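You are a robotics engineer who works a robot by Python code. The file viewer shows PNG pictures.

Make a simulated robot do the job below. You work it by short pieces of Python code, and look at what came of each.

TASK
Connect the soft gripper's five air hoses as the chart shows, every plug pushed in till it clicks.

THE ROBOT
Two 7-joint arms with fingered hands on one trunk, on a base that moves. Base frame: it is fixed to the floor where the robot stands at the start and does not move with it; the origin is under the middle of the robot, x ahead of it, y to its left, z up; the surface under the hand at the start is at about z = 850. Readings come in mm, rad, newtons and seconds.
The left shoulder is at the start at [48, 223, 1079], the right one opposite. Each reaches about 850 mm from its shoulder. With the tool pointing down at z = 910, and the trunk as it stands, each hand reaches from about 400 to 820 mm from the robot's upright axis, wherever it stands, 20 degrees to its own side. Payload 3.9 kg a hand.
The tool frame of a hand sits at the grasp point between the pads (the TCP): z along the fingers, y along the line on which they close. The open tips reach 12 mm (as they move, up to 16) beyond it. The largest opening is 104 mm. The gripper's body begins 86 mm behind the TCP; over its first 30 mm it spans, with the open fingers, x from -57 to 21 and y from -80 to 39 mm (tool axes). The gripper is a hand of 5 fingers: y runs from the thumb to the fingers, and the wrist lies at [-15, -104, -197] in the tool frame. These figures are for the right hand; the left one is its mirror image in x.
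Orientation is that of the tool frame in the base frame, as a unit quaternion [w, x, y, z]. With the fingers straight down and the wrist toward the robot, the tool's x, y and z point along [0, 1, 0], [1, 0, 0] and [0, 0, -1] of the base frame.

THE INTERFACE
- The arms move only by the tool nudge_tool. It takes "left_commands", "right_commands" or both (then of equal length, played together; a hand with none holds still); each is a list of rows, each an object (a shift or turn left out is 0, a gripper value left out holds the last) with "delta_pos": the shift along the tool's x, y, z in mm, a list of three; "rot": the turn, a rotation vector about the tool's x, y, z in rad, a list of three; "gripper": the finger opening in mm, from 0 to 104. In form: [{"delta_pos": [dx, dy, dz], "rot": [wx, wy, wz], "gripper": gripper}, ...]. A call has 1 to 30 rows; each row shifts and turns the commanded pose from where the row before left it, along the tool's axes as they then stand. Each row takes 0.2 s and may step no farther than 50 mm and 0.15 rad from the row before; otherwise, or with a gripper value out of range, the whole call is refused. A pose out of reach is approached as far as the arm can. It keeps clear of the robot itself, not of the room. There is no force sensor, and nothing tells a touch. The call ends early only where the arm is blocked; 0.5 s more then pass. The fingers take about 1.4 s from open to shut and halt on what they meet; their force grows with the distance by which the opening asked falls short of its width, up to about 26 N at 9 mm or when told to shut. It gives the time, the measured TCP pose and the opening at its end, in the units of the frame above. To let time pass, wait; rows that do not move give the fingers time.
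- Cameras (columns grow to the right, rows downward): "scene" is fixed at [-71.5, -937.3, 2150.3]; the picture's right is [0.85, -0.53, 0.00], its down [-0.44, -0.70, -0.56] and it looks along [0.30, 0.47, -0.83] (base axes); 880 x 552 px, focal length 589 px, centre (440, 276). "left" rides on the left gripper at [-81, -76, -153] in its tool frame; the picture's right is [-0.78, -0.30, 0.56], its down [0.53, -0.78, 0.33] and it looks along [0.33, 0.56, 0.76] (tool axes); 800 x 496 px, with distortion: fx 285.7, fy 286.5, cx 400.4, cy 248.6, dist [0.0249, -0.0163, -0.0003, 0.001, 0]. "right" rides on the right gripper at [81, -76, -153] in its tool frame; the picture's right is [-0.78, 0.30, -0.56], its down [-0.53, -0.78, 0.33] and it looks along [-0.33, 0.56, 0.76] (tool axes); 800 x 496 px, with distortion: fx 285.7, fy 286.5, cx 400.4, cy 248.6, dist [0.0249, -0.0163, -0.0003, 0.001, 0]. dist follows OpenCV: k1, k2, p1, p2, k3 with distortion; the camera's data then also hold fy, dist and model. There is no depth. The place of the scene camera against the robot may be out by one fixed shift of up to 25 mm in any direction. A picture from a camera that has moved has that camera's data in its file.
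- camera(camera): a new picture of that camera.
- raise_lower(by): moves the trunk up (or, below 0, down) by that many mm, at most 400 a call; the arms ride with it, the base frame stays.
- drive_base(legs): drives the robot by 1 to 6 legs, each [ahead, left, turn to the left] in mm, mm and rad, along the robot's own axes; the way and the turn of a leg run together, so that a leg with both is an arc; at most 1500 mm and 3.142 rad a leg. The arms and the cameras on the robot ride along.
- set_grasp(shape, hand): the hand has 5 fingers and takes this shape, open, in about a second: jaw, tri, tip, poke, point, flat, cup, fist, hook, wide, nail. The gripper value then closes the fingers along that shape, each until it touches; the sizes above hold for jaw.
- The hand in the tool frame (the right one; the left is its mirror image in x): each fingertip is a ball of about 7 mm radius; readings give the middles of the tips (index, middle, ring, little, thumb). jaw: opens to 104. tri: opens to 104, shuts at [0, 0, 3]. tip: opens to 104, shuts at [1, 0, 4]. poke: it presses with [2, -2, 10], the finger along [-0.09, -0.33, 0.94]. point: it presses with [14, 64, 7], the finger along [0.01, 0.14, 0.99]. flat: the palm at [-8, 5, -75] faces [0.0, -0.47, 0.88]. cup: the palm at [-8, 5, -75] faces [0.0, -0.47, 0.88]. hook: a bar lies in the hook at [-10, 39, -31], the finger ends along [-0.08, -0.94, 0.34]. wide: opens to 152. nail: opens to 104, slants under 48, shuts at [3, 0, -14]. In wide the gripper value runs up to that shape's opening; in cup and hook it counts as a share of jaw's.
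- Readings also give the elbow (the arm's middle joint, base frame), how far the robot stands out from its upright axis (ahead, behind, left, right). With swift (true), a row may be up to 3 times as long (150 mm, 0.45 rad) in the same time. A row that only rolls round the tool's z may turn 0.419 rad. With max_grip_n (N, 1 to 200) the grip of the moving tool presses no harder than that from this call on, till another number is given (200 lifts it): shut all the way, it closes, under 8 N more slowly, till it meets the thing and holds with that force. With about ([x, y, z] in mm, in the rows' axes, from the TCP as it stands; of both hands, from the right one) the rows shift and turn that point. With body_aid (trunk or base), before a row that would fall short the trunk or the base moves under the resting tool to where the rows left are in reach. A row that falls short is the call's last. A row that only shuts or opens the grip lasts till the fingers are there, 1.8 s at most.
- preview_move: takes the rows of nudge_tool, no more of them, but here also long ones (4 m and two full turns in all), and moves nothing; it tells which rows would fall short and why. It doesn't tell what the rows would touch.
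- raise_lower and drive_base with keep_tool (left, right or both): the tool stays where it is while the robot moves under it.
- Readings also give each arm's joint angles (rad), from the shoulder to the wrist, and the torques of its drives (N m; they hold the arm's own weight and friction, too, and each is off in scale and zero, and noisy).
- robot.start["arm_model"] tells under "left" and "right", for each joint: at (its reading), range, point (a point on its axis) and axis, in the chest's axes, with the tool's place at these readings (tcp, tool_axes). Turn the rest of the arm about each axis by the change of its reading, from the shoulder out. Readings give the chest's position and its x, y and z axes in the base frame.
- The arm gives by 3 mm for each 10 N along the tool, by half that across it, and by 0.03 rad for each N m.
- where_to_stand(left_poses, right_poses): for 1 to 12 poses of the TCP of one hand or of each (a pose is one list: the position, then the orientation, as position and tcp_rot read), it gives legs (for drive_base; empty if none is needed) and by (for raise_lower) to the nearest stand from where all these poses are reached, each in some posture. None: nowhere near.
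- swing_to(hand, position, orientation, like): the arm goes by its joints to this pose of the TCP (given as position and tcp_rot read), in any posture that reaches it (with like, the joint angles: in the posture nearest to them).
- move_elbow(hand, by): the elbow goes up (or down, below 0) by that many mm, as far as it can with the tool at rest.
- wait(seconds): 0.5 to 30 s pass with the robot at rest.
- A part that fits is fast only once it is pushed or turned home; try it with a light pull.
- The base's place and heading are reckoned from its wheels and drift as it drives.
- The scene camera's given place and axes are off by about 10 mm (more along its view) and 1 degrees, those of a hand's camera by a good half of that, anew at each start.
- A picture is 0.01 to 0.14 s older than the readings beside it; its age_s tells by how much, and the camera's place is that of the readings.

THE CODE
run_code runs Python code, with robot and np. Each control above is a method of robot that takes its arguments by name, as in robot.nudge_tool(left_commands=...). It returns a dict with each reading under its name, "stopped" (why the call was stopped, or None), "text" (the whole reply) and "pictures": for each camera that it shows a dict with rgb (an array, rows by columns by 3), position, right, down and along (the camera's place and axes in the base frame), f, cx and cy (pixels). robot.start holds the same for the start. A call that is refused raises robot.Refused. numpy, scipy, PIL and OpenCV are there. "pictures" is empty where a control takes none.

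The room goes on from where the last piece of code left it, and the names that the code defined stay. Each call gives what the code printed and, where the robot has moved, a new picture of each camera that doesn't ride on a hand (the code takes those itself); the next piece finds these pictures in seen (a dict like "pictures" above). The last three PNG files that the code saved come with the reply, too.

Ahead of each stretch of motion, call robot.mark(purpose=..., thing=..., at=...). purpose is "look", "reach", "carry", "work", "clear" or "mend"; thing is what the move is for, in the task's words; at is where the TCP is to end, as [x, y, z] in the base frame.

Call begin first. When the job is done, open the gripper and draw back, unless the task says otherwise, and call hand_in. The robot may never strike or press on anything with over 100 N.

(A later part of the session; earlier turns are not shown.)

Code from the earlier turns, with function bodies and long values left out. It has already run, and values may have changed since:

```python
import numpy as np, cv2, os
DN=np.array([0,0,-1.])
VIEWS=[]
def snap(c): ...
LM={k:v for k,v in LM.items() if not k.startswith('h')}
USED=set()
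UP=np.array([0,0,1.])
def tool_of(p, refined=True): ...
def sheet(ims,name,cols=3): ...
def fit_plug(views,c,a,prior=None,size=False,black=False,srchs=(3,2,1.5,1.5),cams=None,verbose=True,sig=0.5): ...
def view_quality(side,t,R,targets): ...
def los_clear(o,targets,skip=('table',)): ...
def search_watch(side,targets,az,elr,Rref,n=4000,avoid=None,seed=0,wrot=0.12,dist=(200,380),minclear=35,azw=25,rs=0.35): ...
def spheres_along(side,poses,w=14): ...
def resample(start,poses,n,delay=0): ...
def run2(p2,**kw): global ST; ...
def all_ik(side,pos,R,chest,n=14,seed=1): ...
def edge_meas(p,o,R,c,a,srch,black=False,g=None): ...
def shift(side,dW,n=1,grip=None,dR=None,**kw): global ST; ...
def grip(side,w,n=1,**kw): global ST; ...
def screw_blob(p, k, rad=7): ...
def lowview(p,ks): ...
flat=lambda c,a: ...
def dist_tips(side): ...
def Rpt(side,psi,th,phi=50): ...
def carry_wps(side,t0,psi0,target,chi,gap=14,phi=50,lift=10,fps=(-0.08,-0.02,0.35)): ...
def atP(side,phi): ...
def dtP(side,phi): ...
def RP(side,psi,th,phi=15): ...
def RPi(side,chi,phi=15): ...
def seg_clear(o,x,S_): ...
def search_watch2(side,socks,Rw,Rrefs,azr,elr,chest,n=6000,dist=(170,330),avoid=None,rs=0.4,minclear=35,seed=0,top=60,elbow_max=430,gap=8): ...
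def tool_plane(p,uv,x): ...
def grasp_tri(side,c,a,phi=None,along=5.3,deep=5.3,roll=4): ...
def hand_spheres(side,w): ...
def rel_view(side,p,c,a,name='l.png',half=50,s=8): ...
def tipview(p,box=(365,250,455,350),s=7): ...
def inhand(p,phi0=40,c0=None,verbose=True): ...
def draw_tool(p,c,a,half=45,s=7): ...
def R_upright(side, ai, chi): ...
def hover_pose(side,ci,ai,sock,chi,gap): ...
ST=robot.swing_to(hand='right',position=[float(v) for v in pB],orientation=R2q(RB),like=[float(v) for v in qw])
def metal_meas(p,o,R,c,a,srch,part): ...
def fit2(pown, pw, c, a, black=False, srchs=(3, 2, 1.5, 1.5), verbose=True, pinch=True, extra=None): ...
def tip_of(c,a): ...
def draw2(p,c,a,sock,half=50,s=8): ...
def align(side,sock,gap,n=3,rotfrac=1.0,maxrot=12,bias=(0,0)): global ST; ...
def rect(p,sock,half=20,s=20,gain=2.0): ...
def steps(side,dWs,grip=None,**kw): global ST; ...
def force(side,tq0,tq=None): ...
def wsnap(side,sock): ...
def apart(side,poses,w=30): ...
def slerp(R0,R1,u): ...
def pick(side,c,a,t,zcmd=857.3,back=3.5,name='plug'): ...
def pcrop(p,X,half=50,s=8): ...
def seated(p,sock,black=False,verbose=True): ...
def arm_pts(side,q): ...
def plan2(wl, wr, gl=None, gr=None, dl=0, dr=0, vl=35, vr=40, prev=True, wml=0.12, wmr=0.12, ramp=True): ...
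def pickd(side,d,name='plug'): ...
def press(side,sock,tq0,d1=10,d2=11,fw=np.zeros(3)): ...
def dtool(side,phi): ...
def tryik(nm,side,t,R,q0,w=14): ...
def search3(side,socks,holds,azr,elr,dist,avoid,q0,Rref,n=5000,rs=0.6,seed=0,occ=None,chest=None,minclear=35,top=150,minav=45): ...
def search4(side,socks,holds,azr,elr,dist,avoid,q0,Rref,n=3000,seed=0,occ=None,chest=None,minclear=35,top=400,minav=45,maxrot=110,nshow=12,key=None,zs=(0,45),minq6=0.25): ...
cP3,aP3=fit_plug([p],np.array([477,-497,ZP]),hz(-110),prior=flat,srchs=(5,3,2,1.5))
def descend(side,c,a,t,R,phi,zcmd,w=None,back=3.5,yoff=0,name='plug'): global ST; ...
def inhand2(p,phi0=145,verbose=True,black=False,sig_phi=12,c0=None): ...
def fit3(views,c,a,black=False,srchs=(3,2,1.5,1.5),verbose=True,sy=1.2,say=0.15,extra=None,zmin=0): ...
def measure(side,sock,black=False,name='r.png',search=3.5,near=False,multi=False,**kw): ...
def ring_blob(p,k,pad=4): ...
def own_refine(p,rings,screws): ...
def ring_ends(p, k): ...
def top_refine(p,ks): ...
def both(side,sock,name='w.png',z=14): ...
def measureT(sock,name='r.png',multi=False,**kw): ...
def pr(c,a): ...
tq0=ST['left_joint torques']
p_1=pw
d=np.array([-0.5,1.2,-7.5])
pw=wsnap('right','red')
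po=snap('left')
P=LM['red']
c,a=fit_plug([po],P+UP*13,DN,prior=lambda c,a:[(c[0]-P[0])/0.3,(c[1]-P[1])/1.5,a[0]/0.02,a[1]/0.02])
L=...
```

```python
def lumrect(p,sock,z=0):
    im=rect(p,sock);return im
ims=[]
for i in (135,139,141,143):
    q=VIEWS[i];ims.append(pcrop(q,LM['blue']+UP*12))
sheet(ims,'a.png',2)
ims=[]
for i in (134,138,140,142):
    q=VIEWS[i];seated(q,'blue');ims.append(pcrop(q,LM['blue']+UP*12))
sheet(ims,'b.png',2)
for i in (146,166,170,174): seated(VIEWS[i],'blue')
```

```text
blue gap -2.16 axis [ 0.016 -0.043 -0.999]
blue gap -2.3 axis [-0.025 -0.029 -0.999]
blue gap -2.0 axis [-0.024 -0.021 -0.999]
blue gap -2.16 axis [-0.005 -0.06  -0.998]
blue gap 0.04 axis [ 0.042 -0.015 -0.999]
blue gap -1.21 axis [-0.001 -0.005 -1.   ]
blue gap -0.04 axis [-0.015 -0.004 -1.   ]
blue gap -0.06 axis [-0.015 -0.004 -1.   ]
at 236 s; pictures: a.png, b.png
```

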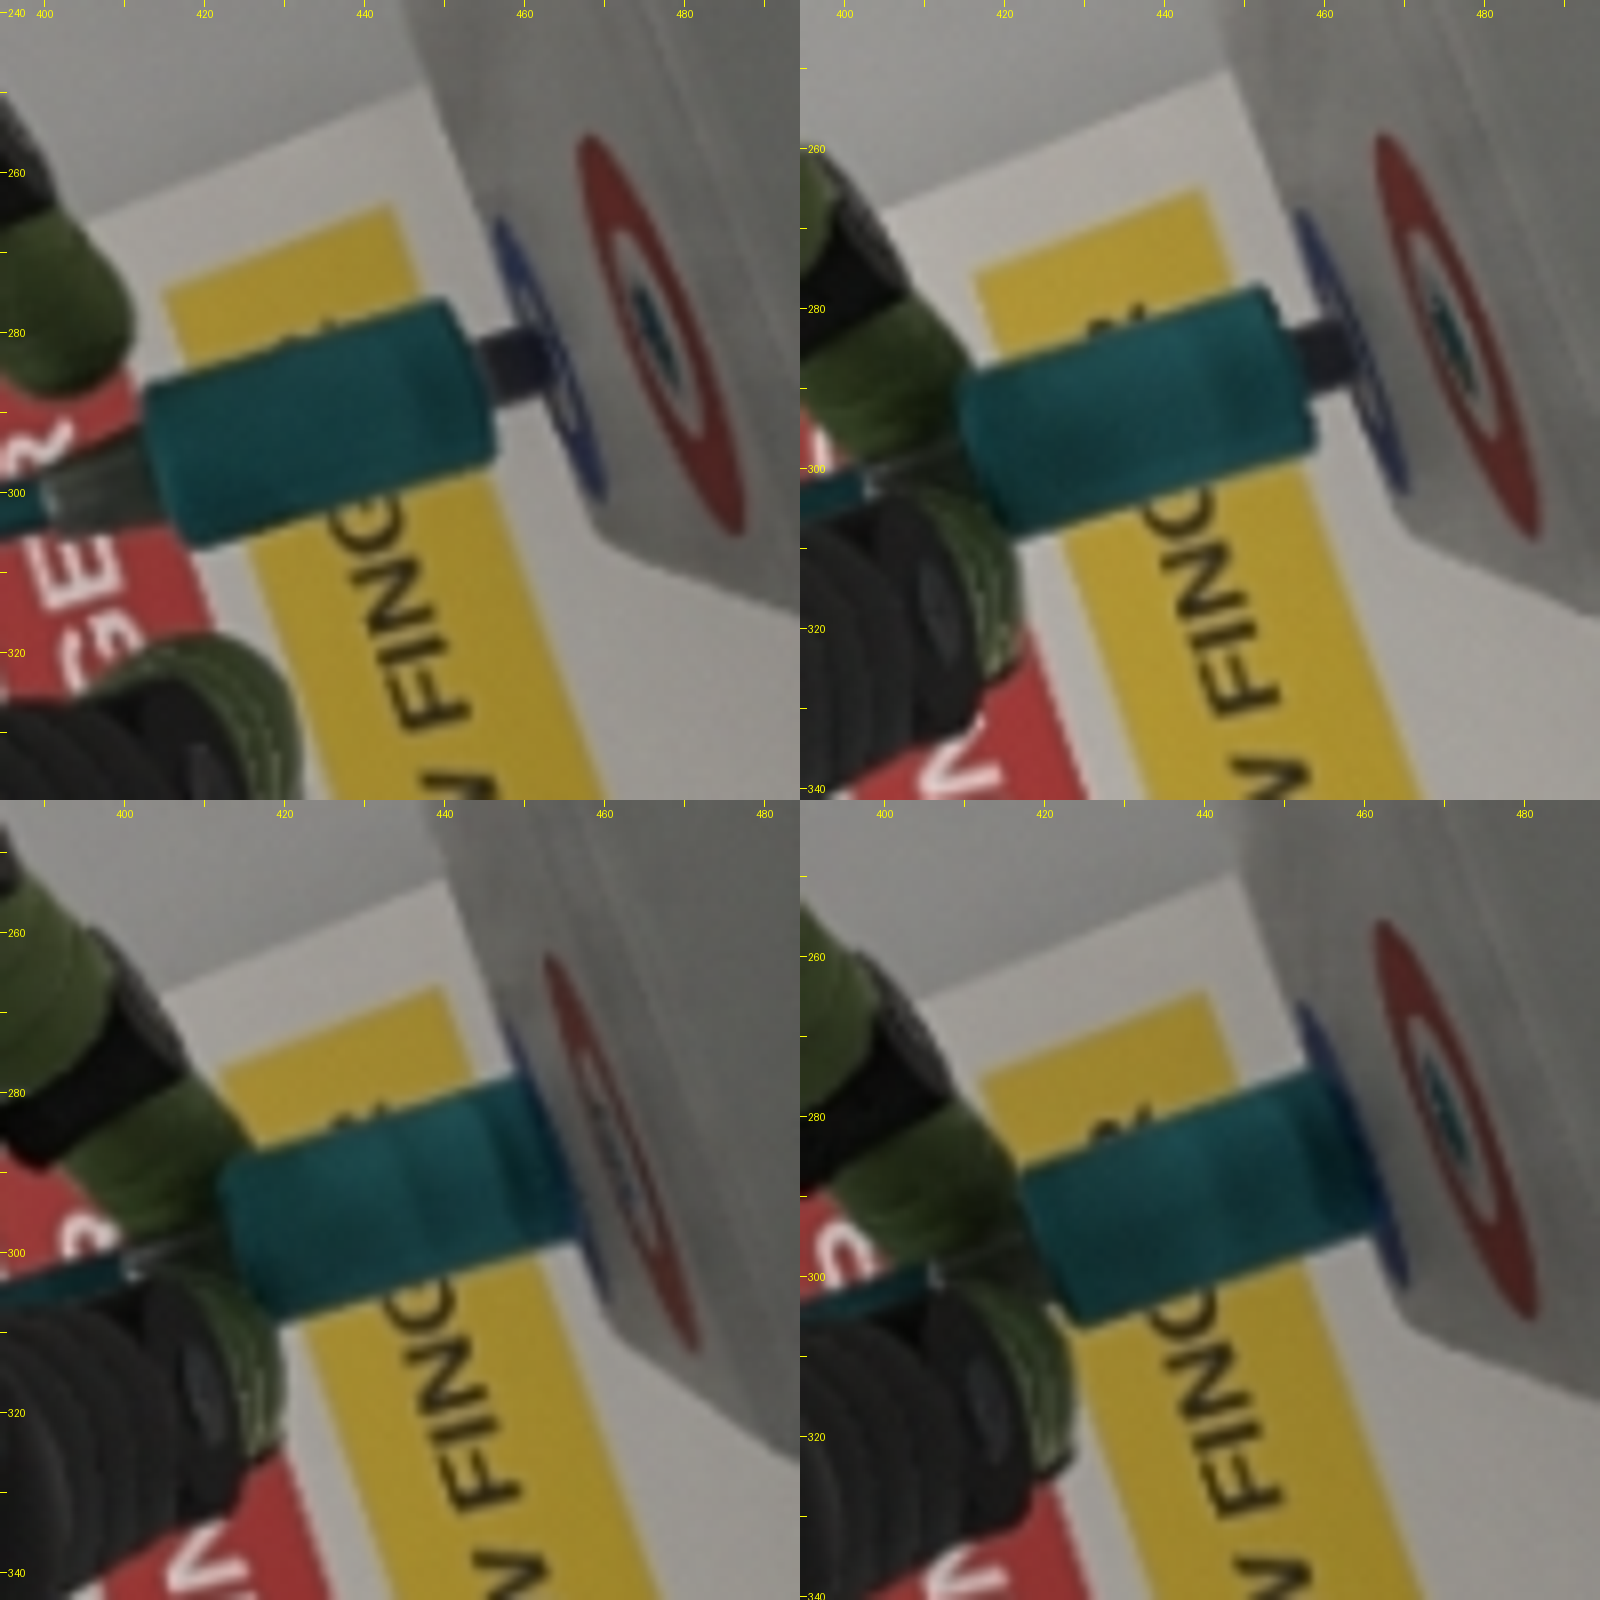

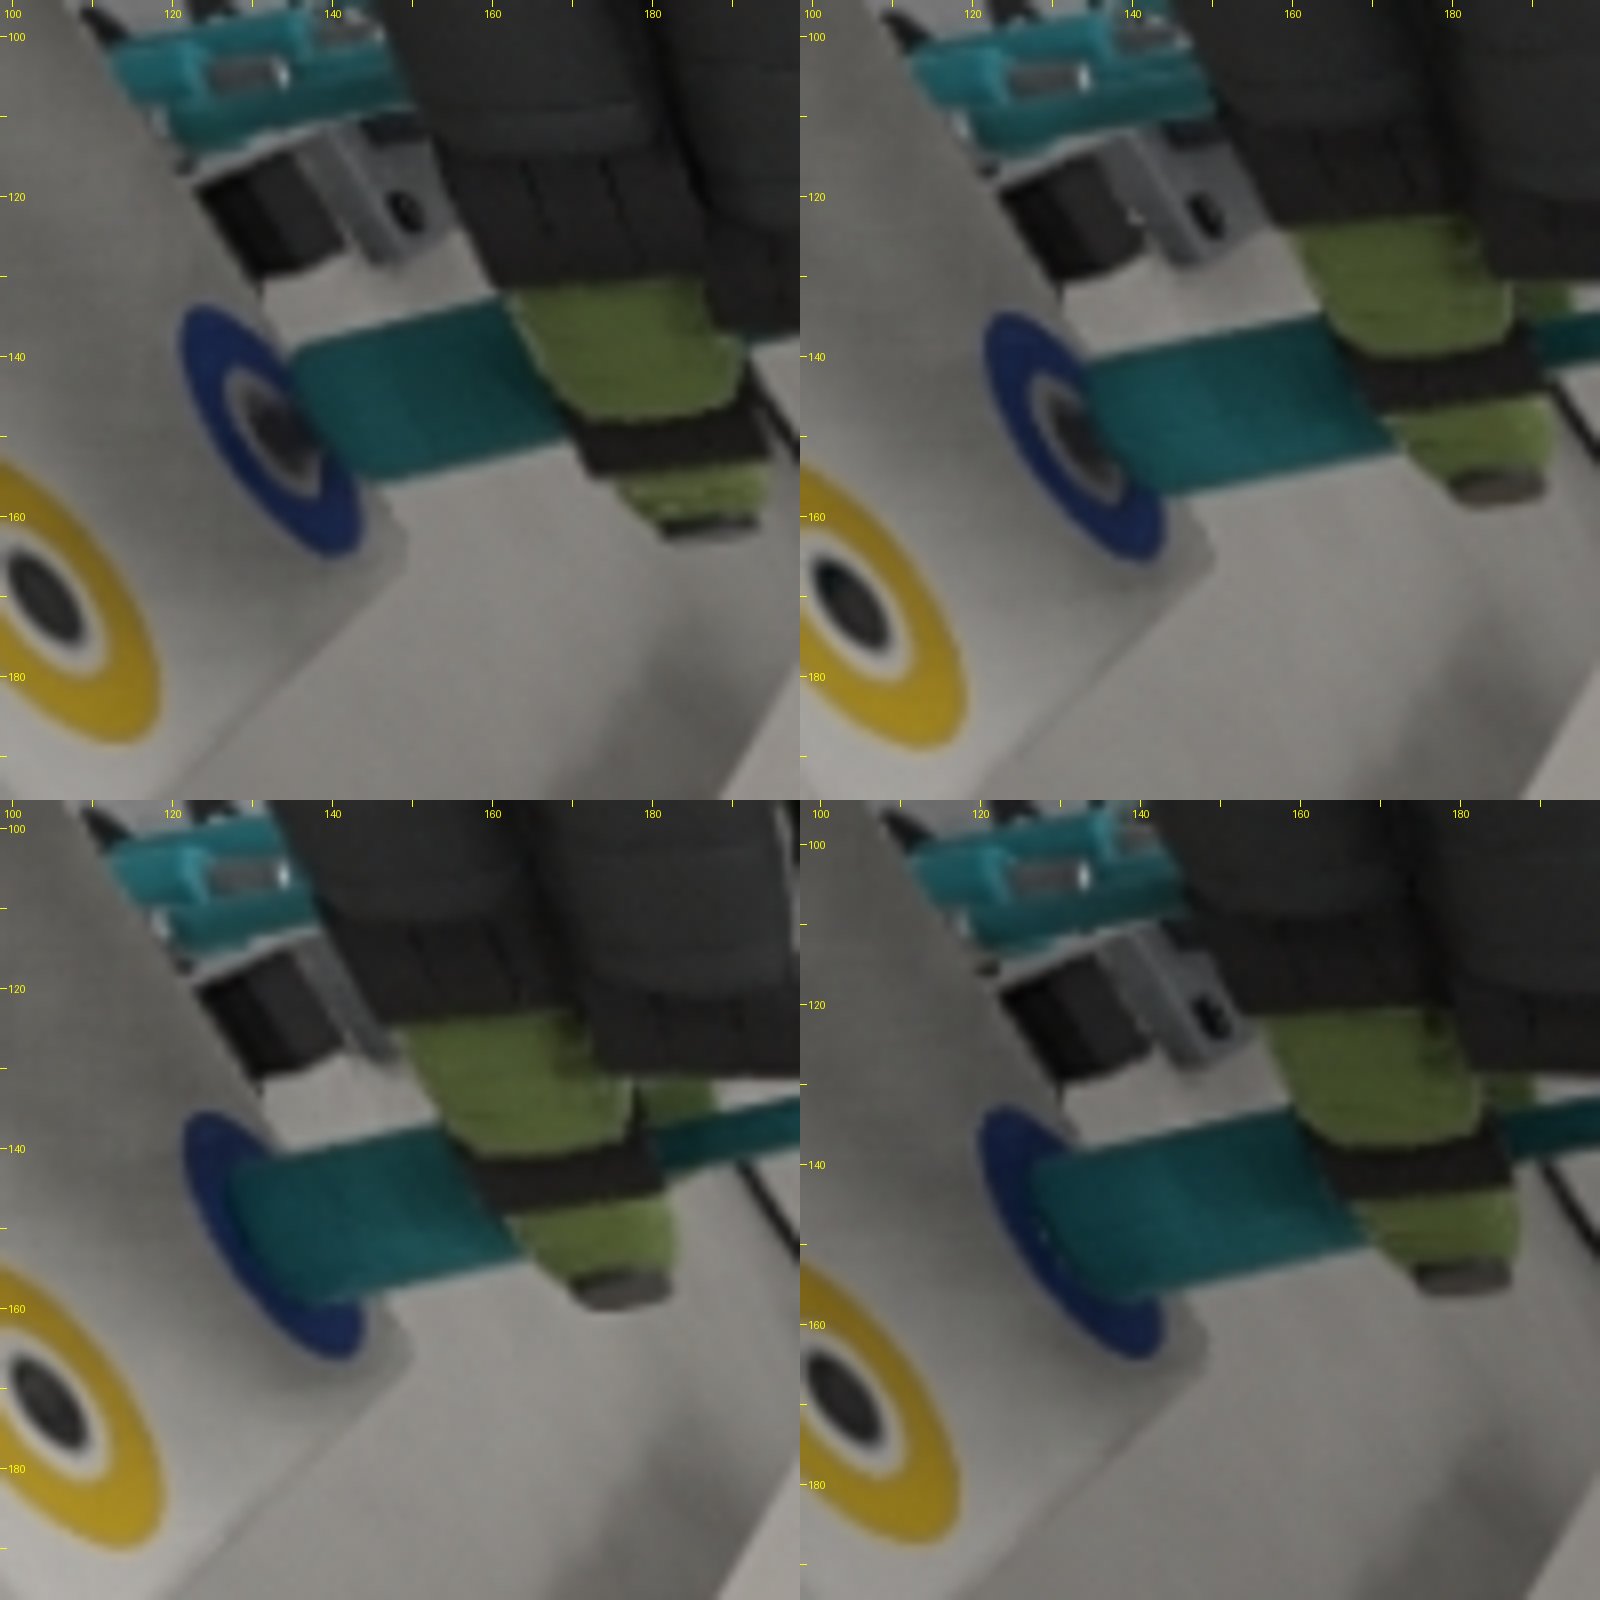

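```python
steps('left',[[1.6,-0.8,0]]+[[0,0,0]]*4,grip=[14,0,0,0,0],max_grip_n=11)
print(dist_tips('left'),force('left',tq0));tq1=ST['left_joint torques']
p_0=wsnap('right','red');seated(p_0,'red')
d=np.array([0.3,1.6,-10.0])
steps('left',[d*0.25,d*0.4,d*0.35])
print(dist_tips('left'),force('left',tq0))
pw=wsnap('right','red');seated(pw,'red');po=snap('left')
sheet([pcrop(pw,LM['red']+UP*18),pcrop(po,LM['red']+UP*18),rect(p_0,'red'),rect(pw,'red')],'w.png',2)
```

```text
left t 238.9 posW [ 563.7 -221.6  979.2] w 4.3 tips [-1.3, 9.6, 3.7] [1.5, -12.8, 4.4] q [ 1.43  0.74 -1.13  1.82  0.78 -0.92 -0.27] elbow [216.7, 68.8, 1019.7] stopped None
  asked [ 1.6 -0.8  0. ] moved [ 1.86  0.07 -0.27] turn [-0. -2.  1.] tq [14.74, 0.67, 6.31, 0.25, -0.44, 0.82, 0.08]
22.6 (array([-1. ,  0.6,  0.3]), 0.1)
  view 176 n 3 res [0.3 0.1 0.5] e [ 1.  -0.8  1.1] [-0.76 -1.98 -1.53]
red gap 0.89 axis [-0.022  0.003 -1.   ]
left t 240.0 posW [ 562.9 -220.5  975.8] w 4.5 tips [-1.3, 9.6, 3.7] [2.9, -12.3, 3.0] q [ 1.42  0.74 -1.13  1.82  0.76 -0.9  -0.26] elbow [215.3, 71.3, 1014.2] stopped None
  asked [  0.3   1.6 -10. ] moved [ 0.12  1.28 -3.3 ] turn [ -2. -10.  -1.] tq [10.24, 0.94, 2.36, -1.28, 0.2, -0.3, 0.22]
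22.3 (array([-3.7,  0.9,  8.7]), 8.1)
  view 177 n 3 res [0.4 0.3 0.6] e [-0.3 -0.6  1.5] [-0.67 -1.13 -1.31]
red gap 0.71 axis [-0.019  0.003 -1.   ]
at 240 s; pictures: scene, w.png
```

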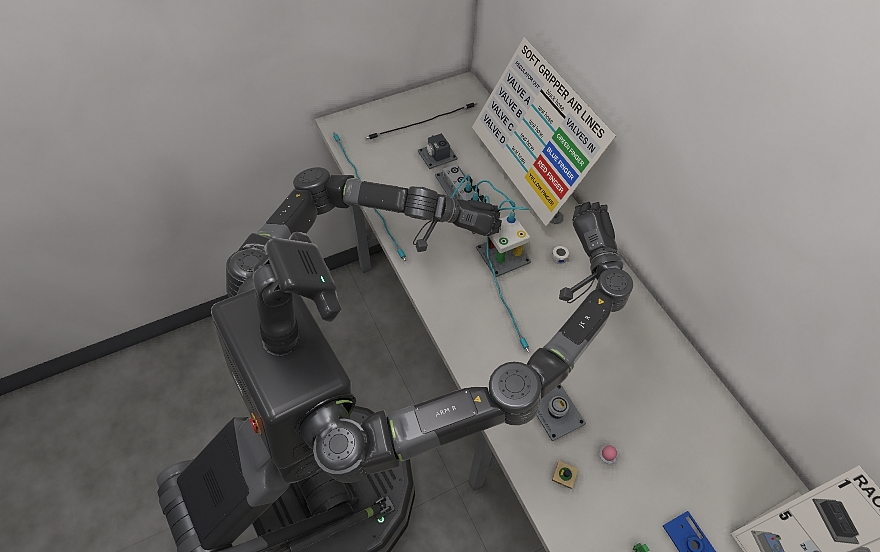

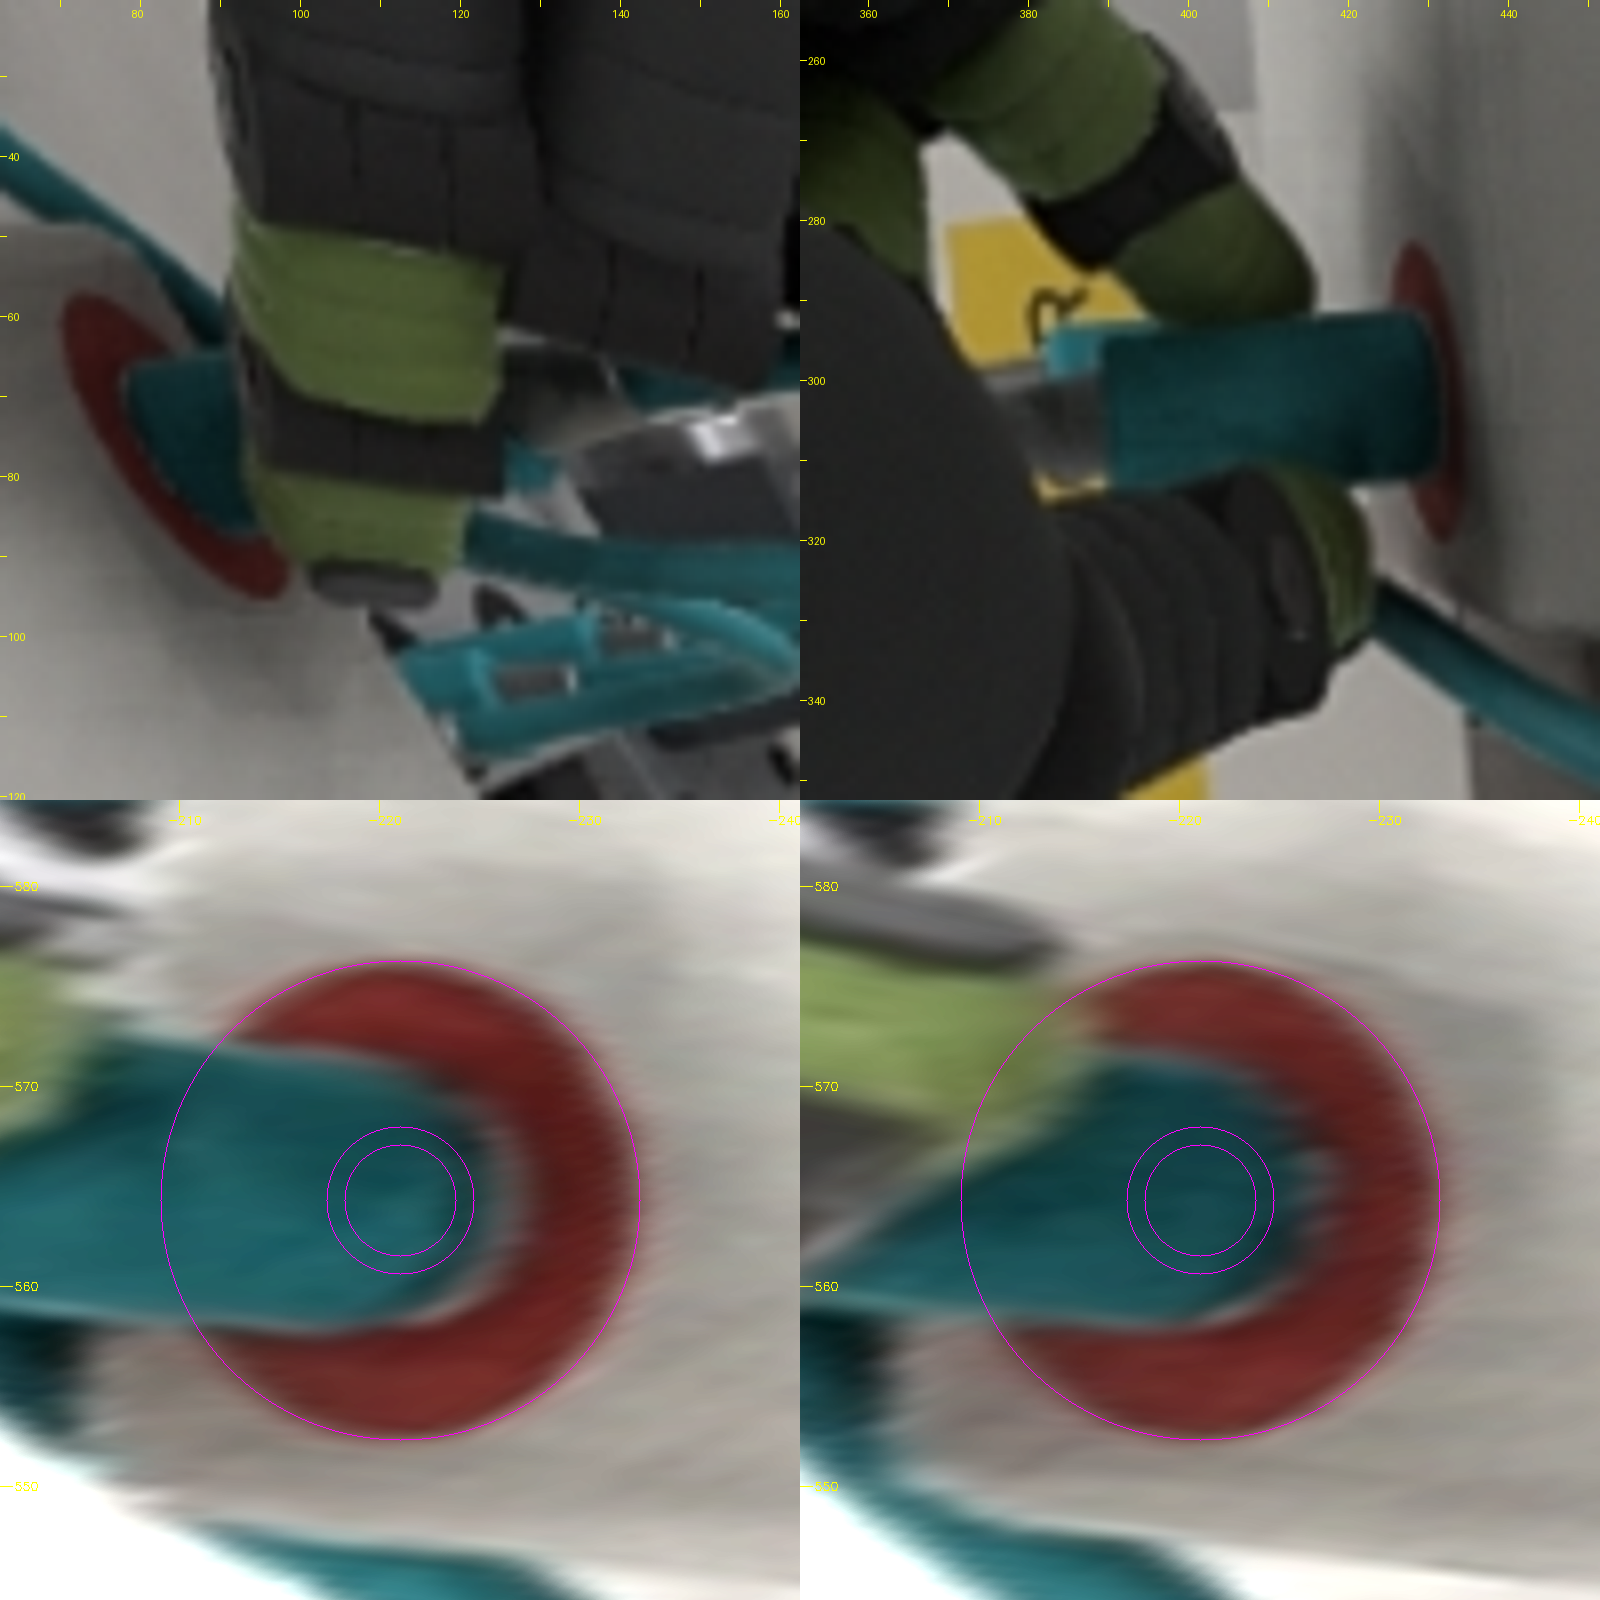

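```python
d=np.array([-0.3,1.2,-8.5])
steps('left',[d*0.3,d*0.4,d*0.3],max_grip_n=15)
print(dist_tips('left'),force('left',tq0))
p_0=pw
pw=wsnap('right','red');seated(pw,'red');po=snap('left')
sheet([pcrop(pw,LM['red']+UP*18),pcrop(po,LM['red']+UP*18),rect(p_0,'red'),rect(pw,'red')],'w.png',2)
```

```text
left t 240.8 posW [ 562.  -219.5  971. ] w 2.8 tips [-3.9, 11.0, 4.7] [6.3, -10.2, 2.0] q [ 1.4   0.74 -1.13  1.83  0.74 -0.88 -0.26] elbow [214.9, 71.4, 1010.0] stopped None
  asked [-0.3  1.2 -8.5] moved [-0.34  0.53 -3.93] turn [-4. -8. -0.] tq [5.54, 1.23, -0.44, -1.68, 0.94, -1.05, 0.28]
23.7 (array([-2.4,  0.6, 15.5]), 15.2)
  view 179 n 2 res [0.3 0.3] e [ 0.7 -2.   1.4] [-0.53 -0.99 -0.87]
red gap -0.85 axis [-0.027 -0.    -1.   ]
at 241 s; pictures: scene, w.png
```

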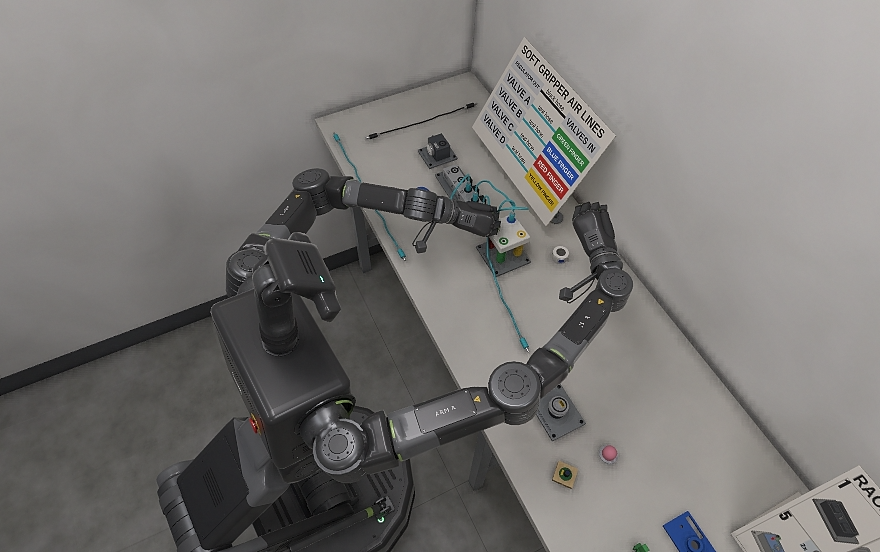

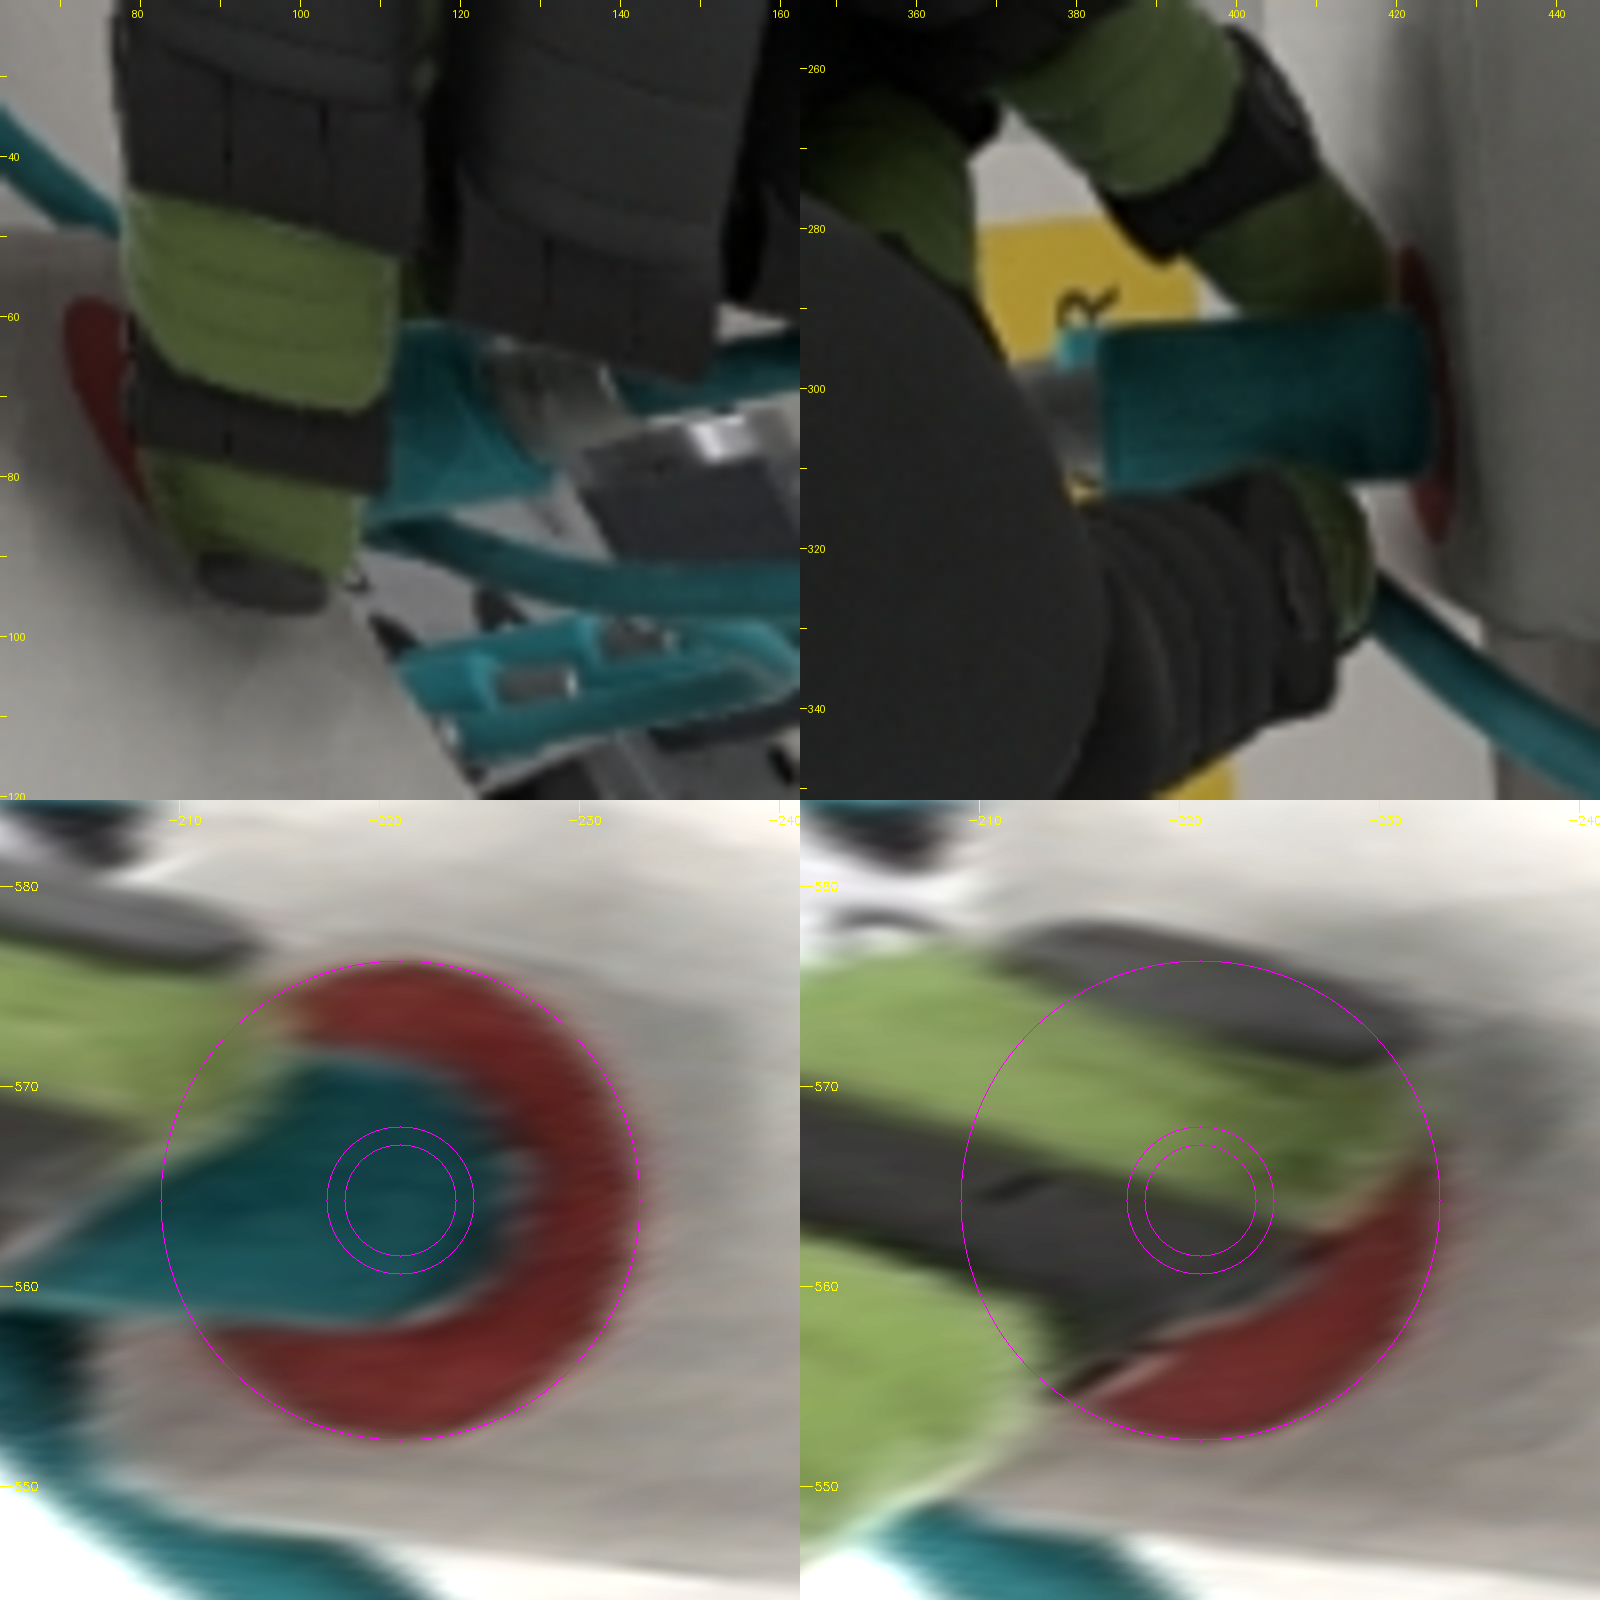

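```python
d=np.array([0.0,-3.6,24.0])
steps('left',[d*0.25,d*0.3,d*0.25,d*0.2],max_grip_n=12)
print(dist_tips('left'),force('left',tq0))
pw=wsnap('right','red');seated(pw,'red');po=snap('left')
sheet([pcrop(pw,LM['red']+UP*18),pcrop(po,LM['red']+UP*18)],'w.png',2)
```

```text
left t 241.9 posW [ 564.3 -221.1  976.5] w 3.2 tips [-2.1, 9.3, 4.8] [2.5, -11.6, 2.9] q [ 1.43  0.73 -1.13  1.82  0.78 -0.92 -0.27] elbow [219.4, 68.9, 1019.5] stopped None
  asked [ 0.  -3.6 24. ] moved [ 0.9  -2.41  4.23] turn [ 9. 31.  4.] tq [21.08, 0.12, 11.12, 1.22, -1.64, 2.34, -0.17]
21.5 (array([ -1.9,   1.2, -10.2]), -10.5)
  view 181 n 2 res [0.3 0.4] e [ 1.5 -1.2  1.4] [ 0.16 -1.27 -1.32]
red gap 0.57 axis [-0.034  0.003 -0.999]
at 242 s; pictures: scene, w.png
```

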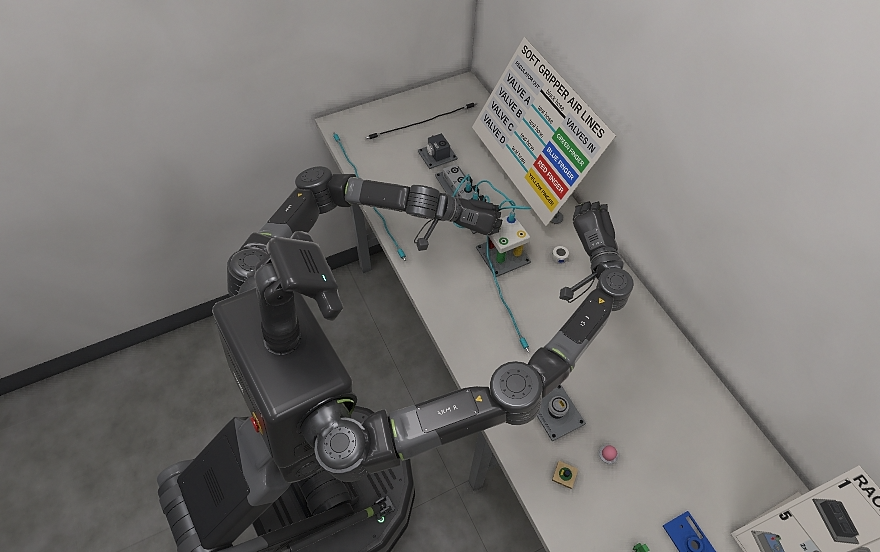

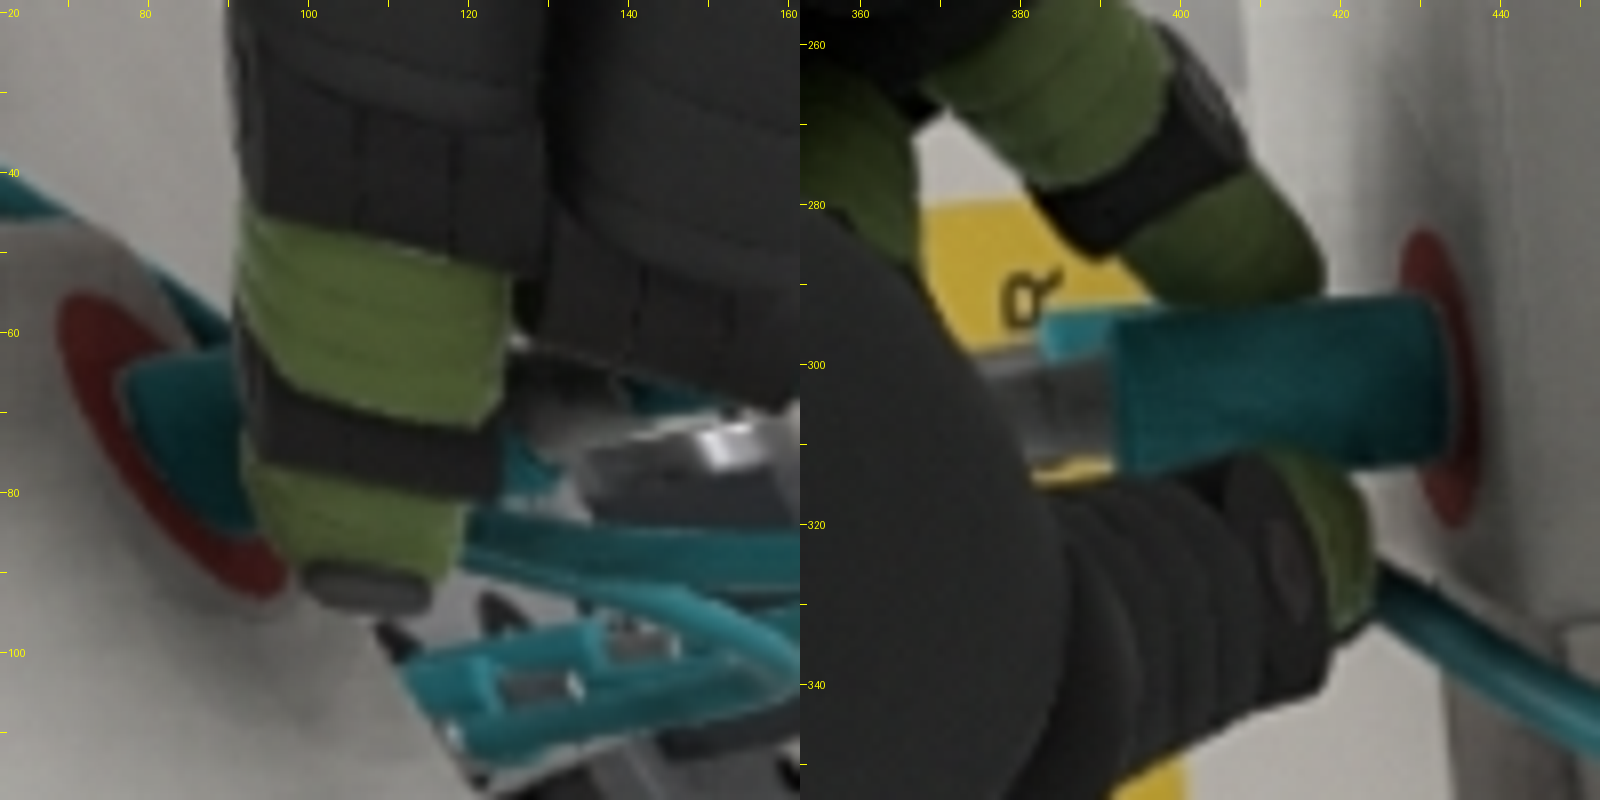

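```python
USED.add('red')
from PIL import Image
Image.fromarray(pw['rgb']).resize((1600,992),Image.LANCZOS).save('a.png')
Image.fromarray(po['rgb']).resize((1600,992),Image.LANCZOS).save('b.png')
sc=snap('scene');Image.fromarray(sc['rgb'][150:370,380:600]).resize((1320,1320),Image.LANCZOS).save('c.png')
print(cP3,aP3)
```

```text
[ 474.668 -496.736  856.136] [-0.187 -0.982 -0.001]
at 242 s; pictures: a.png, b.png, c.png
```

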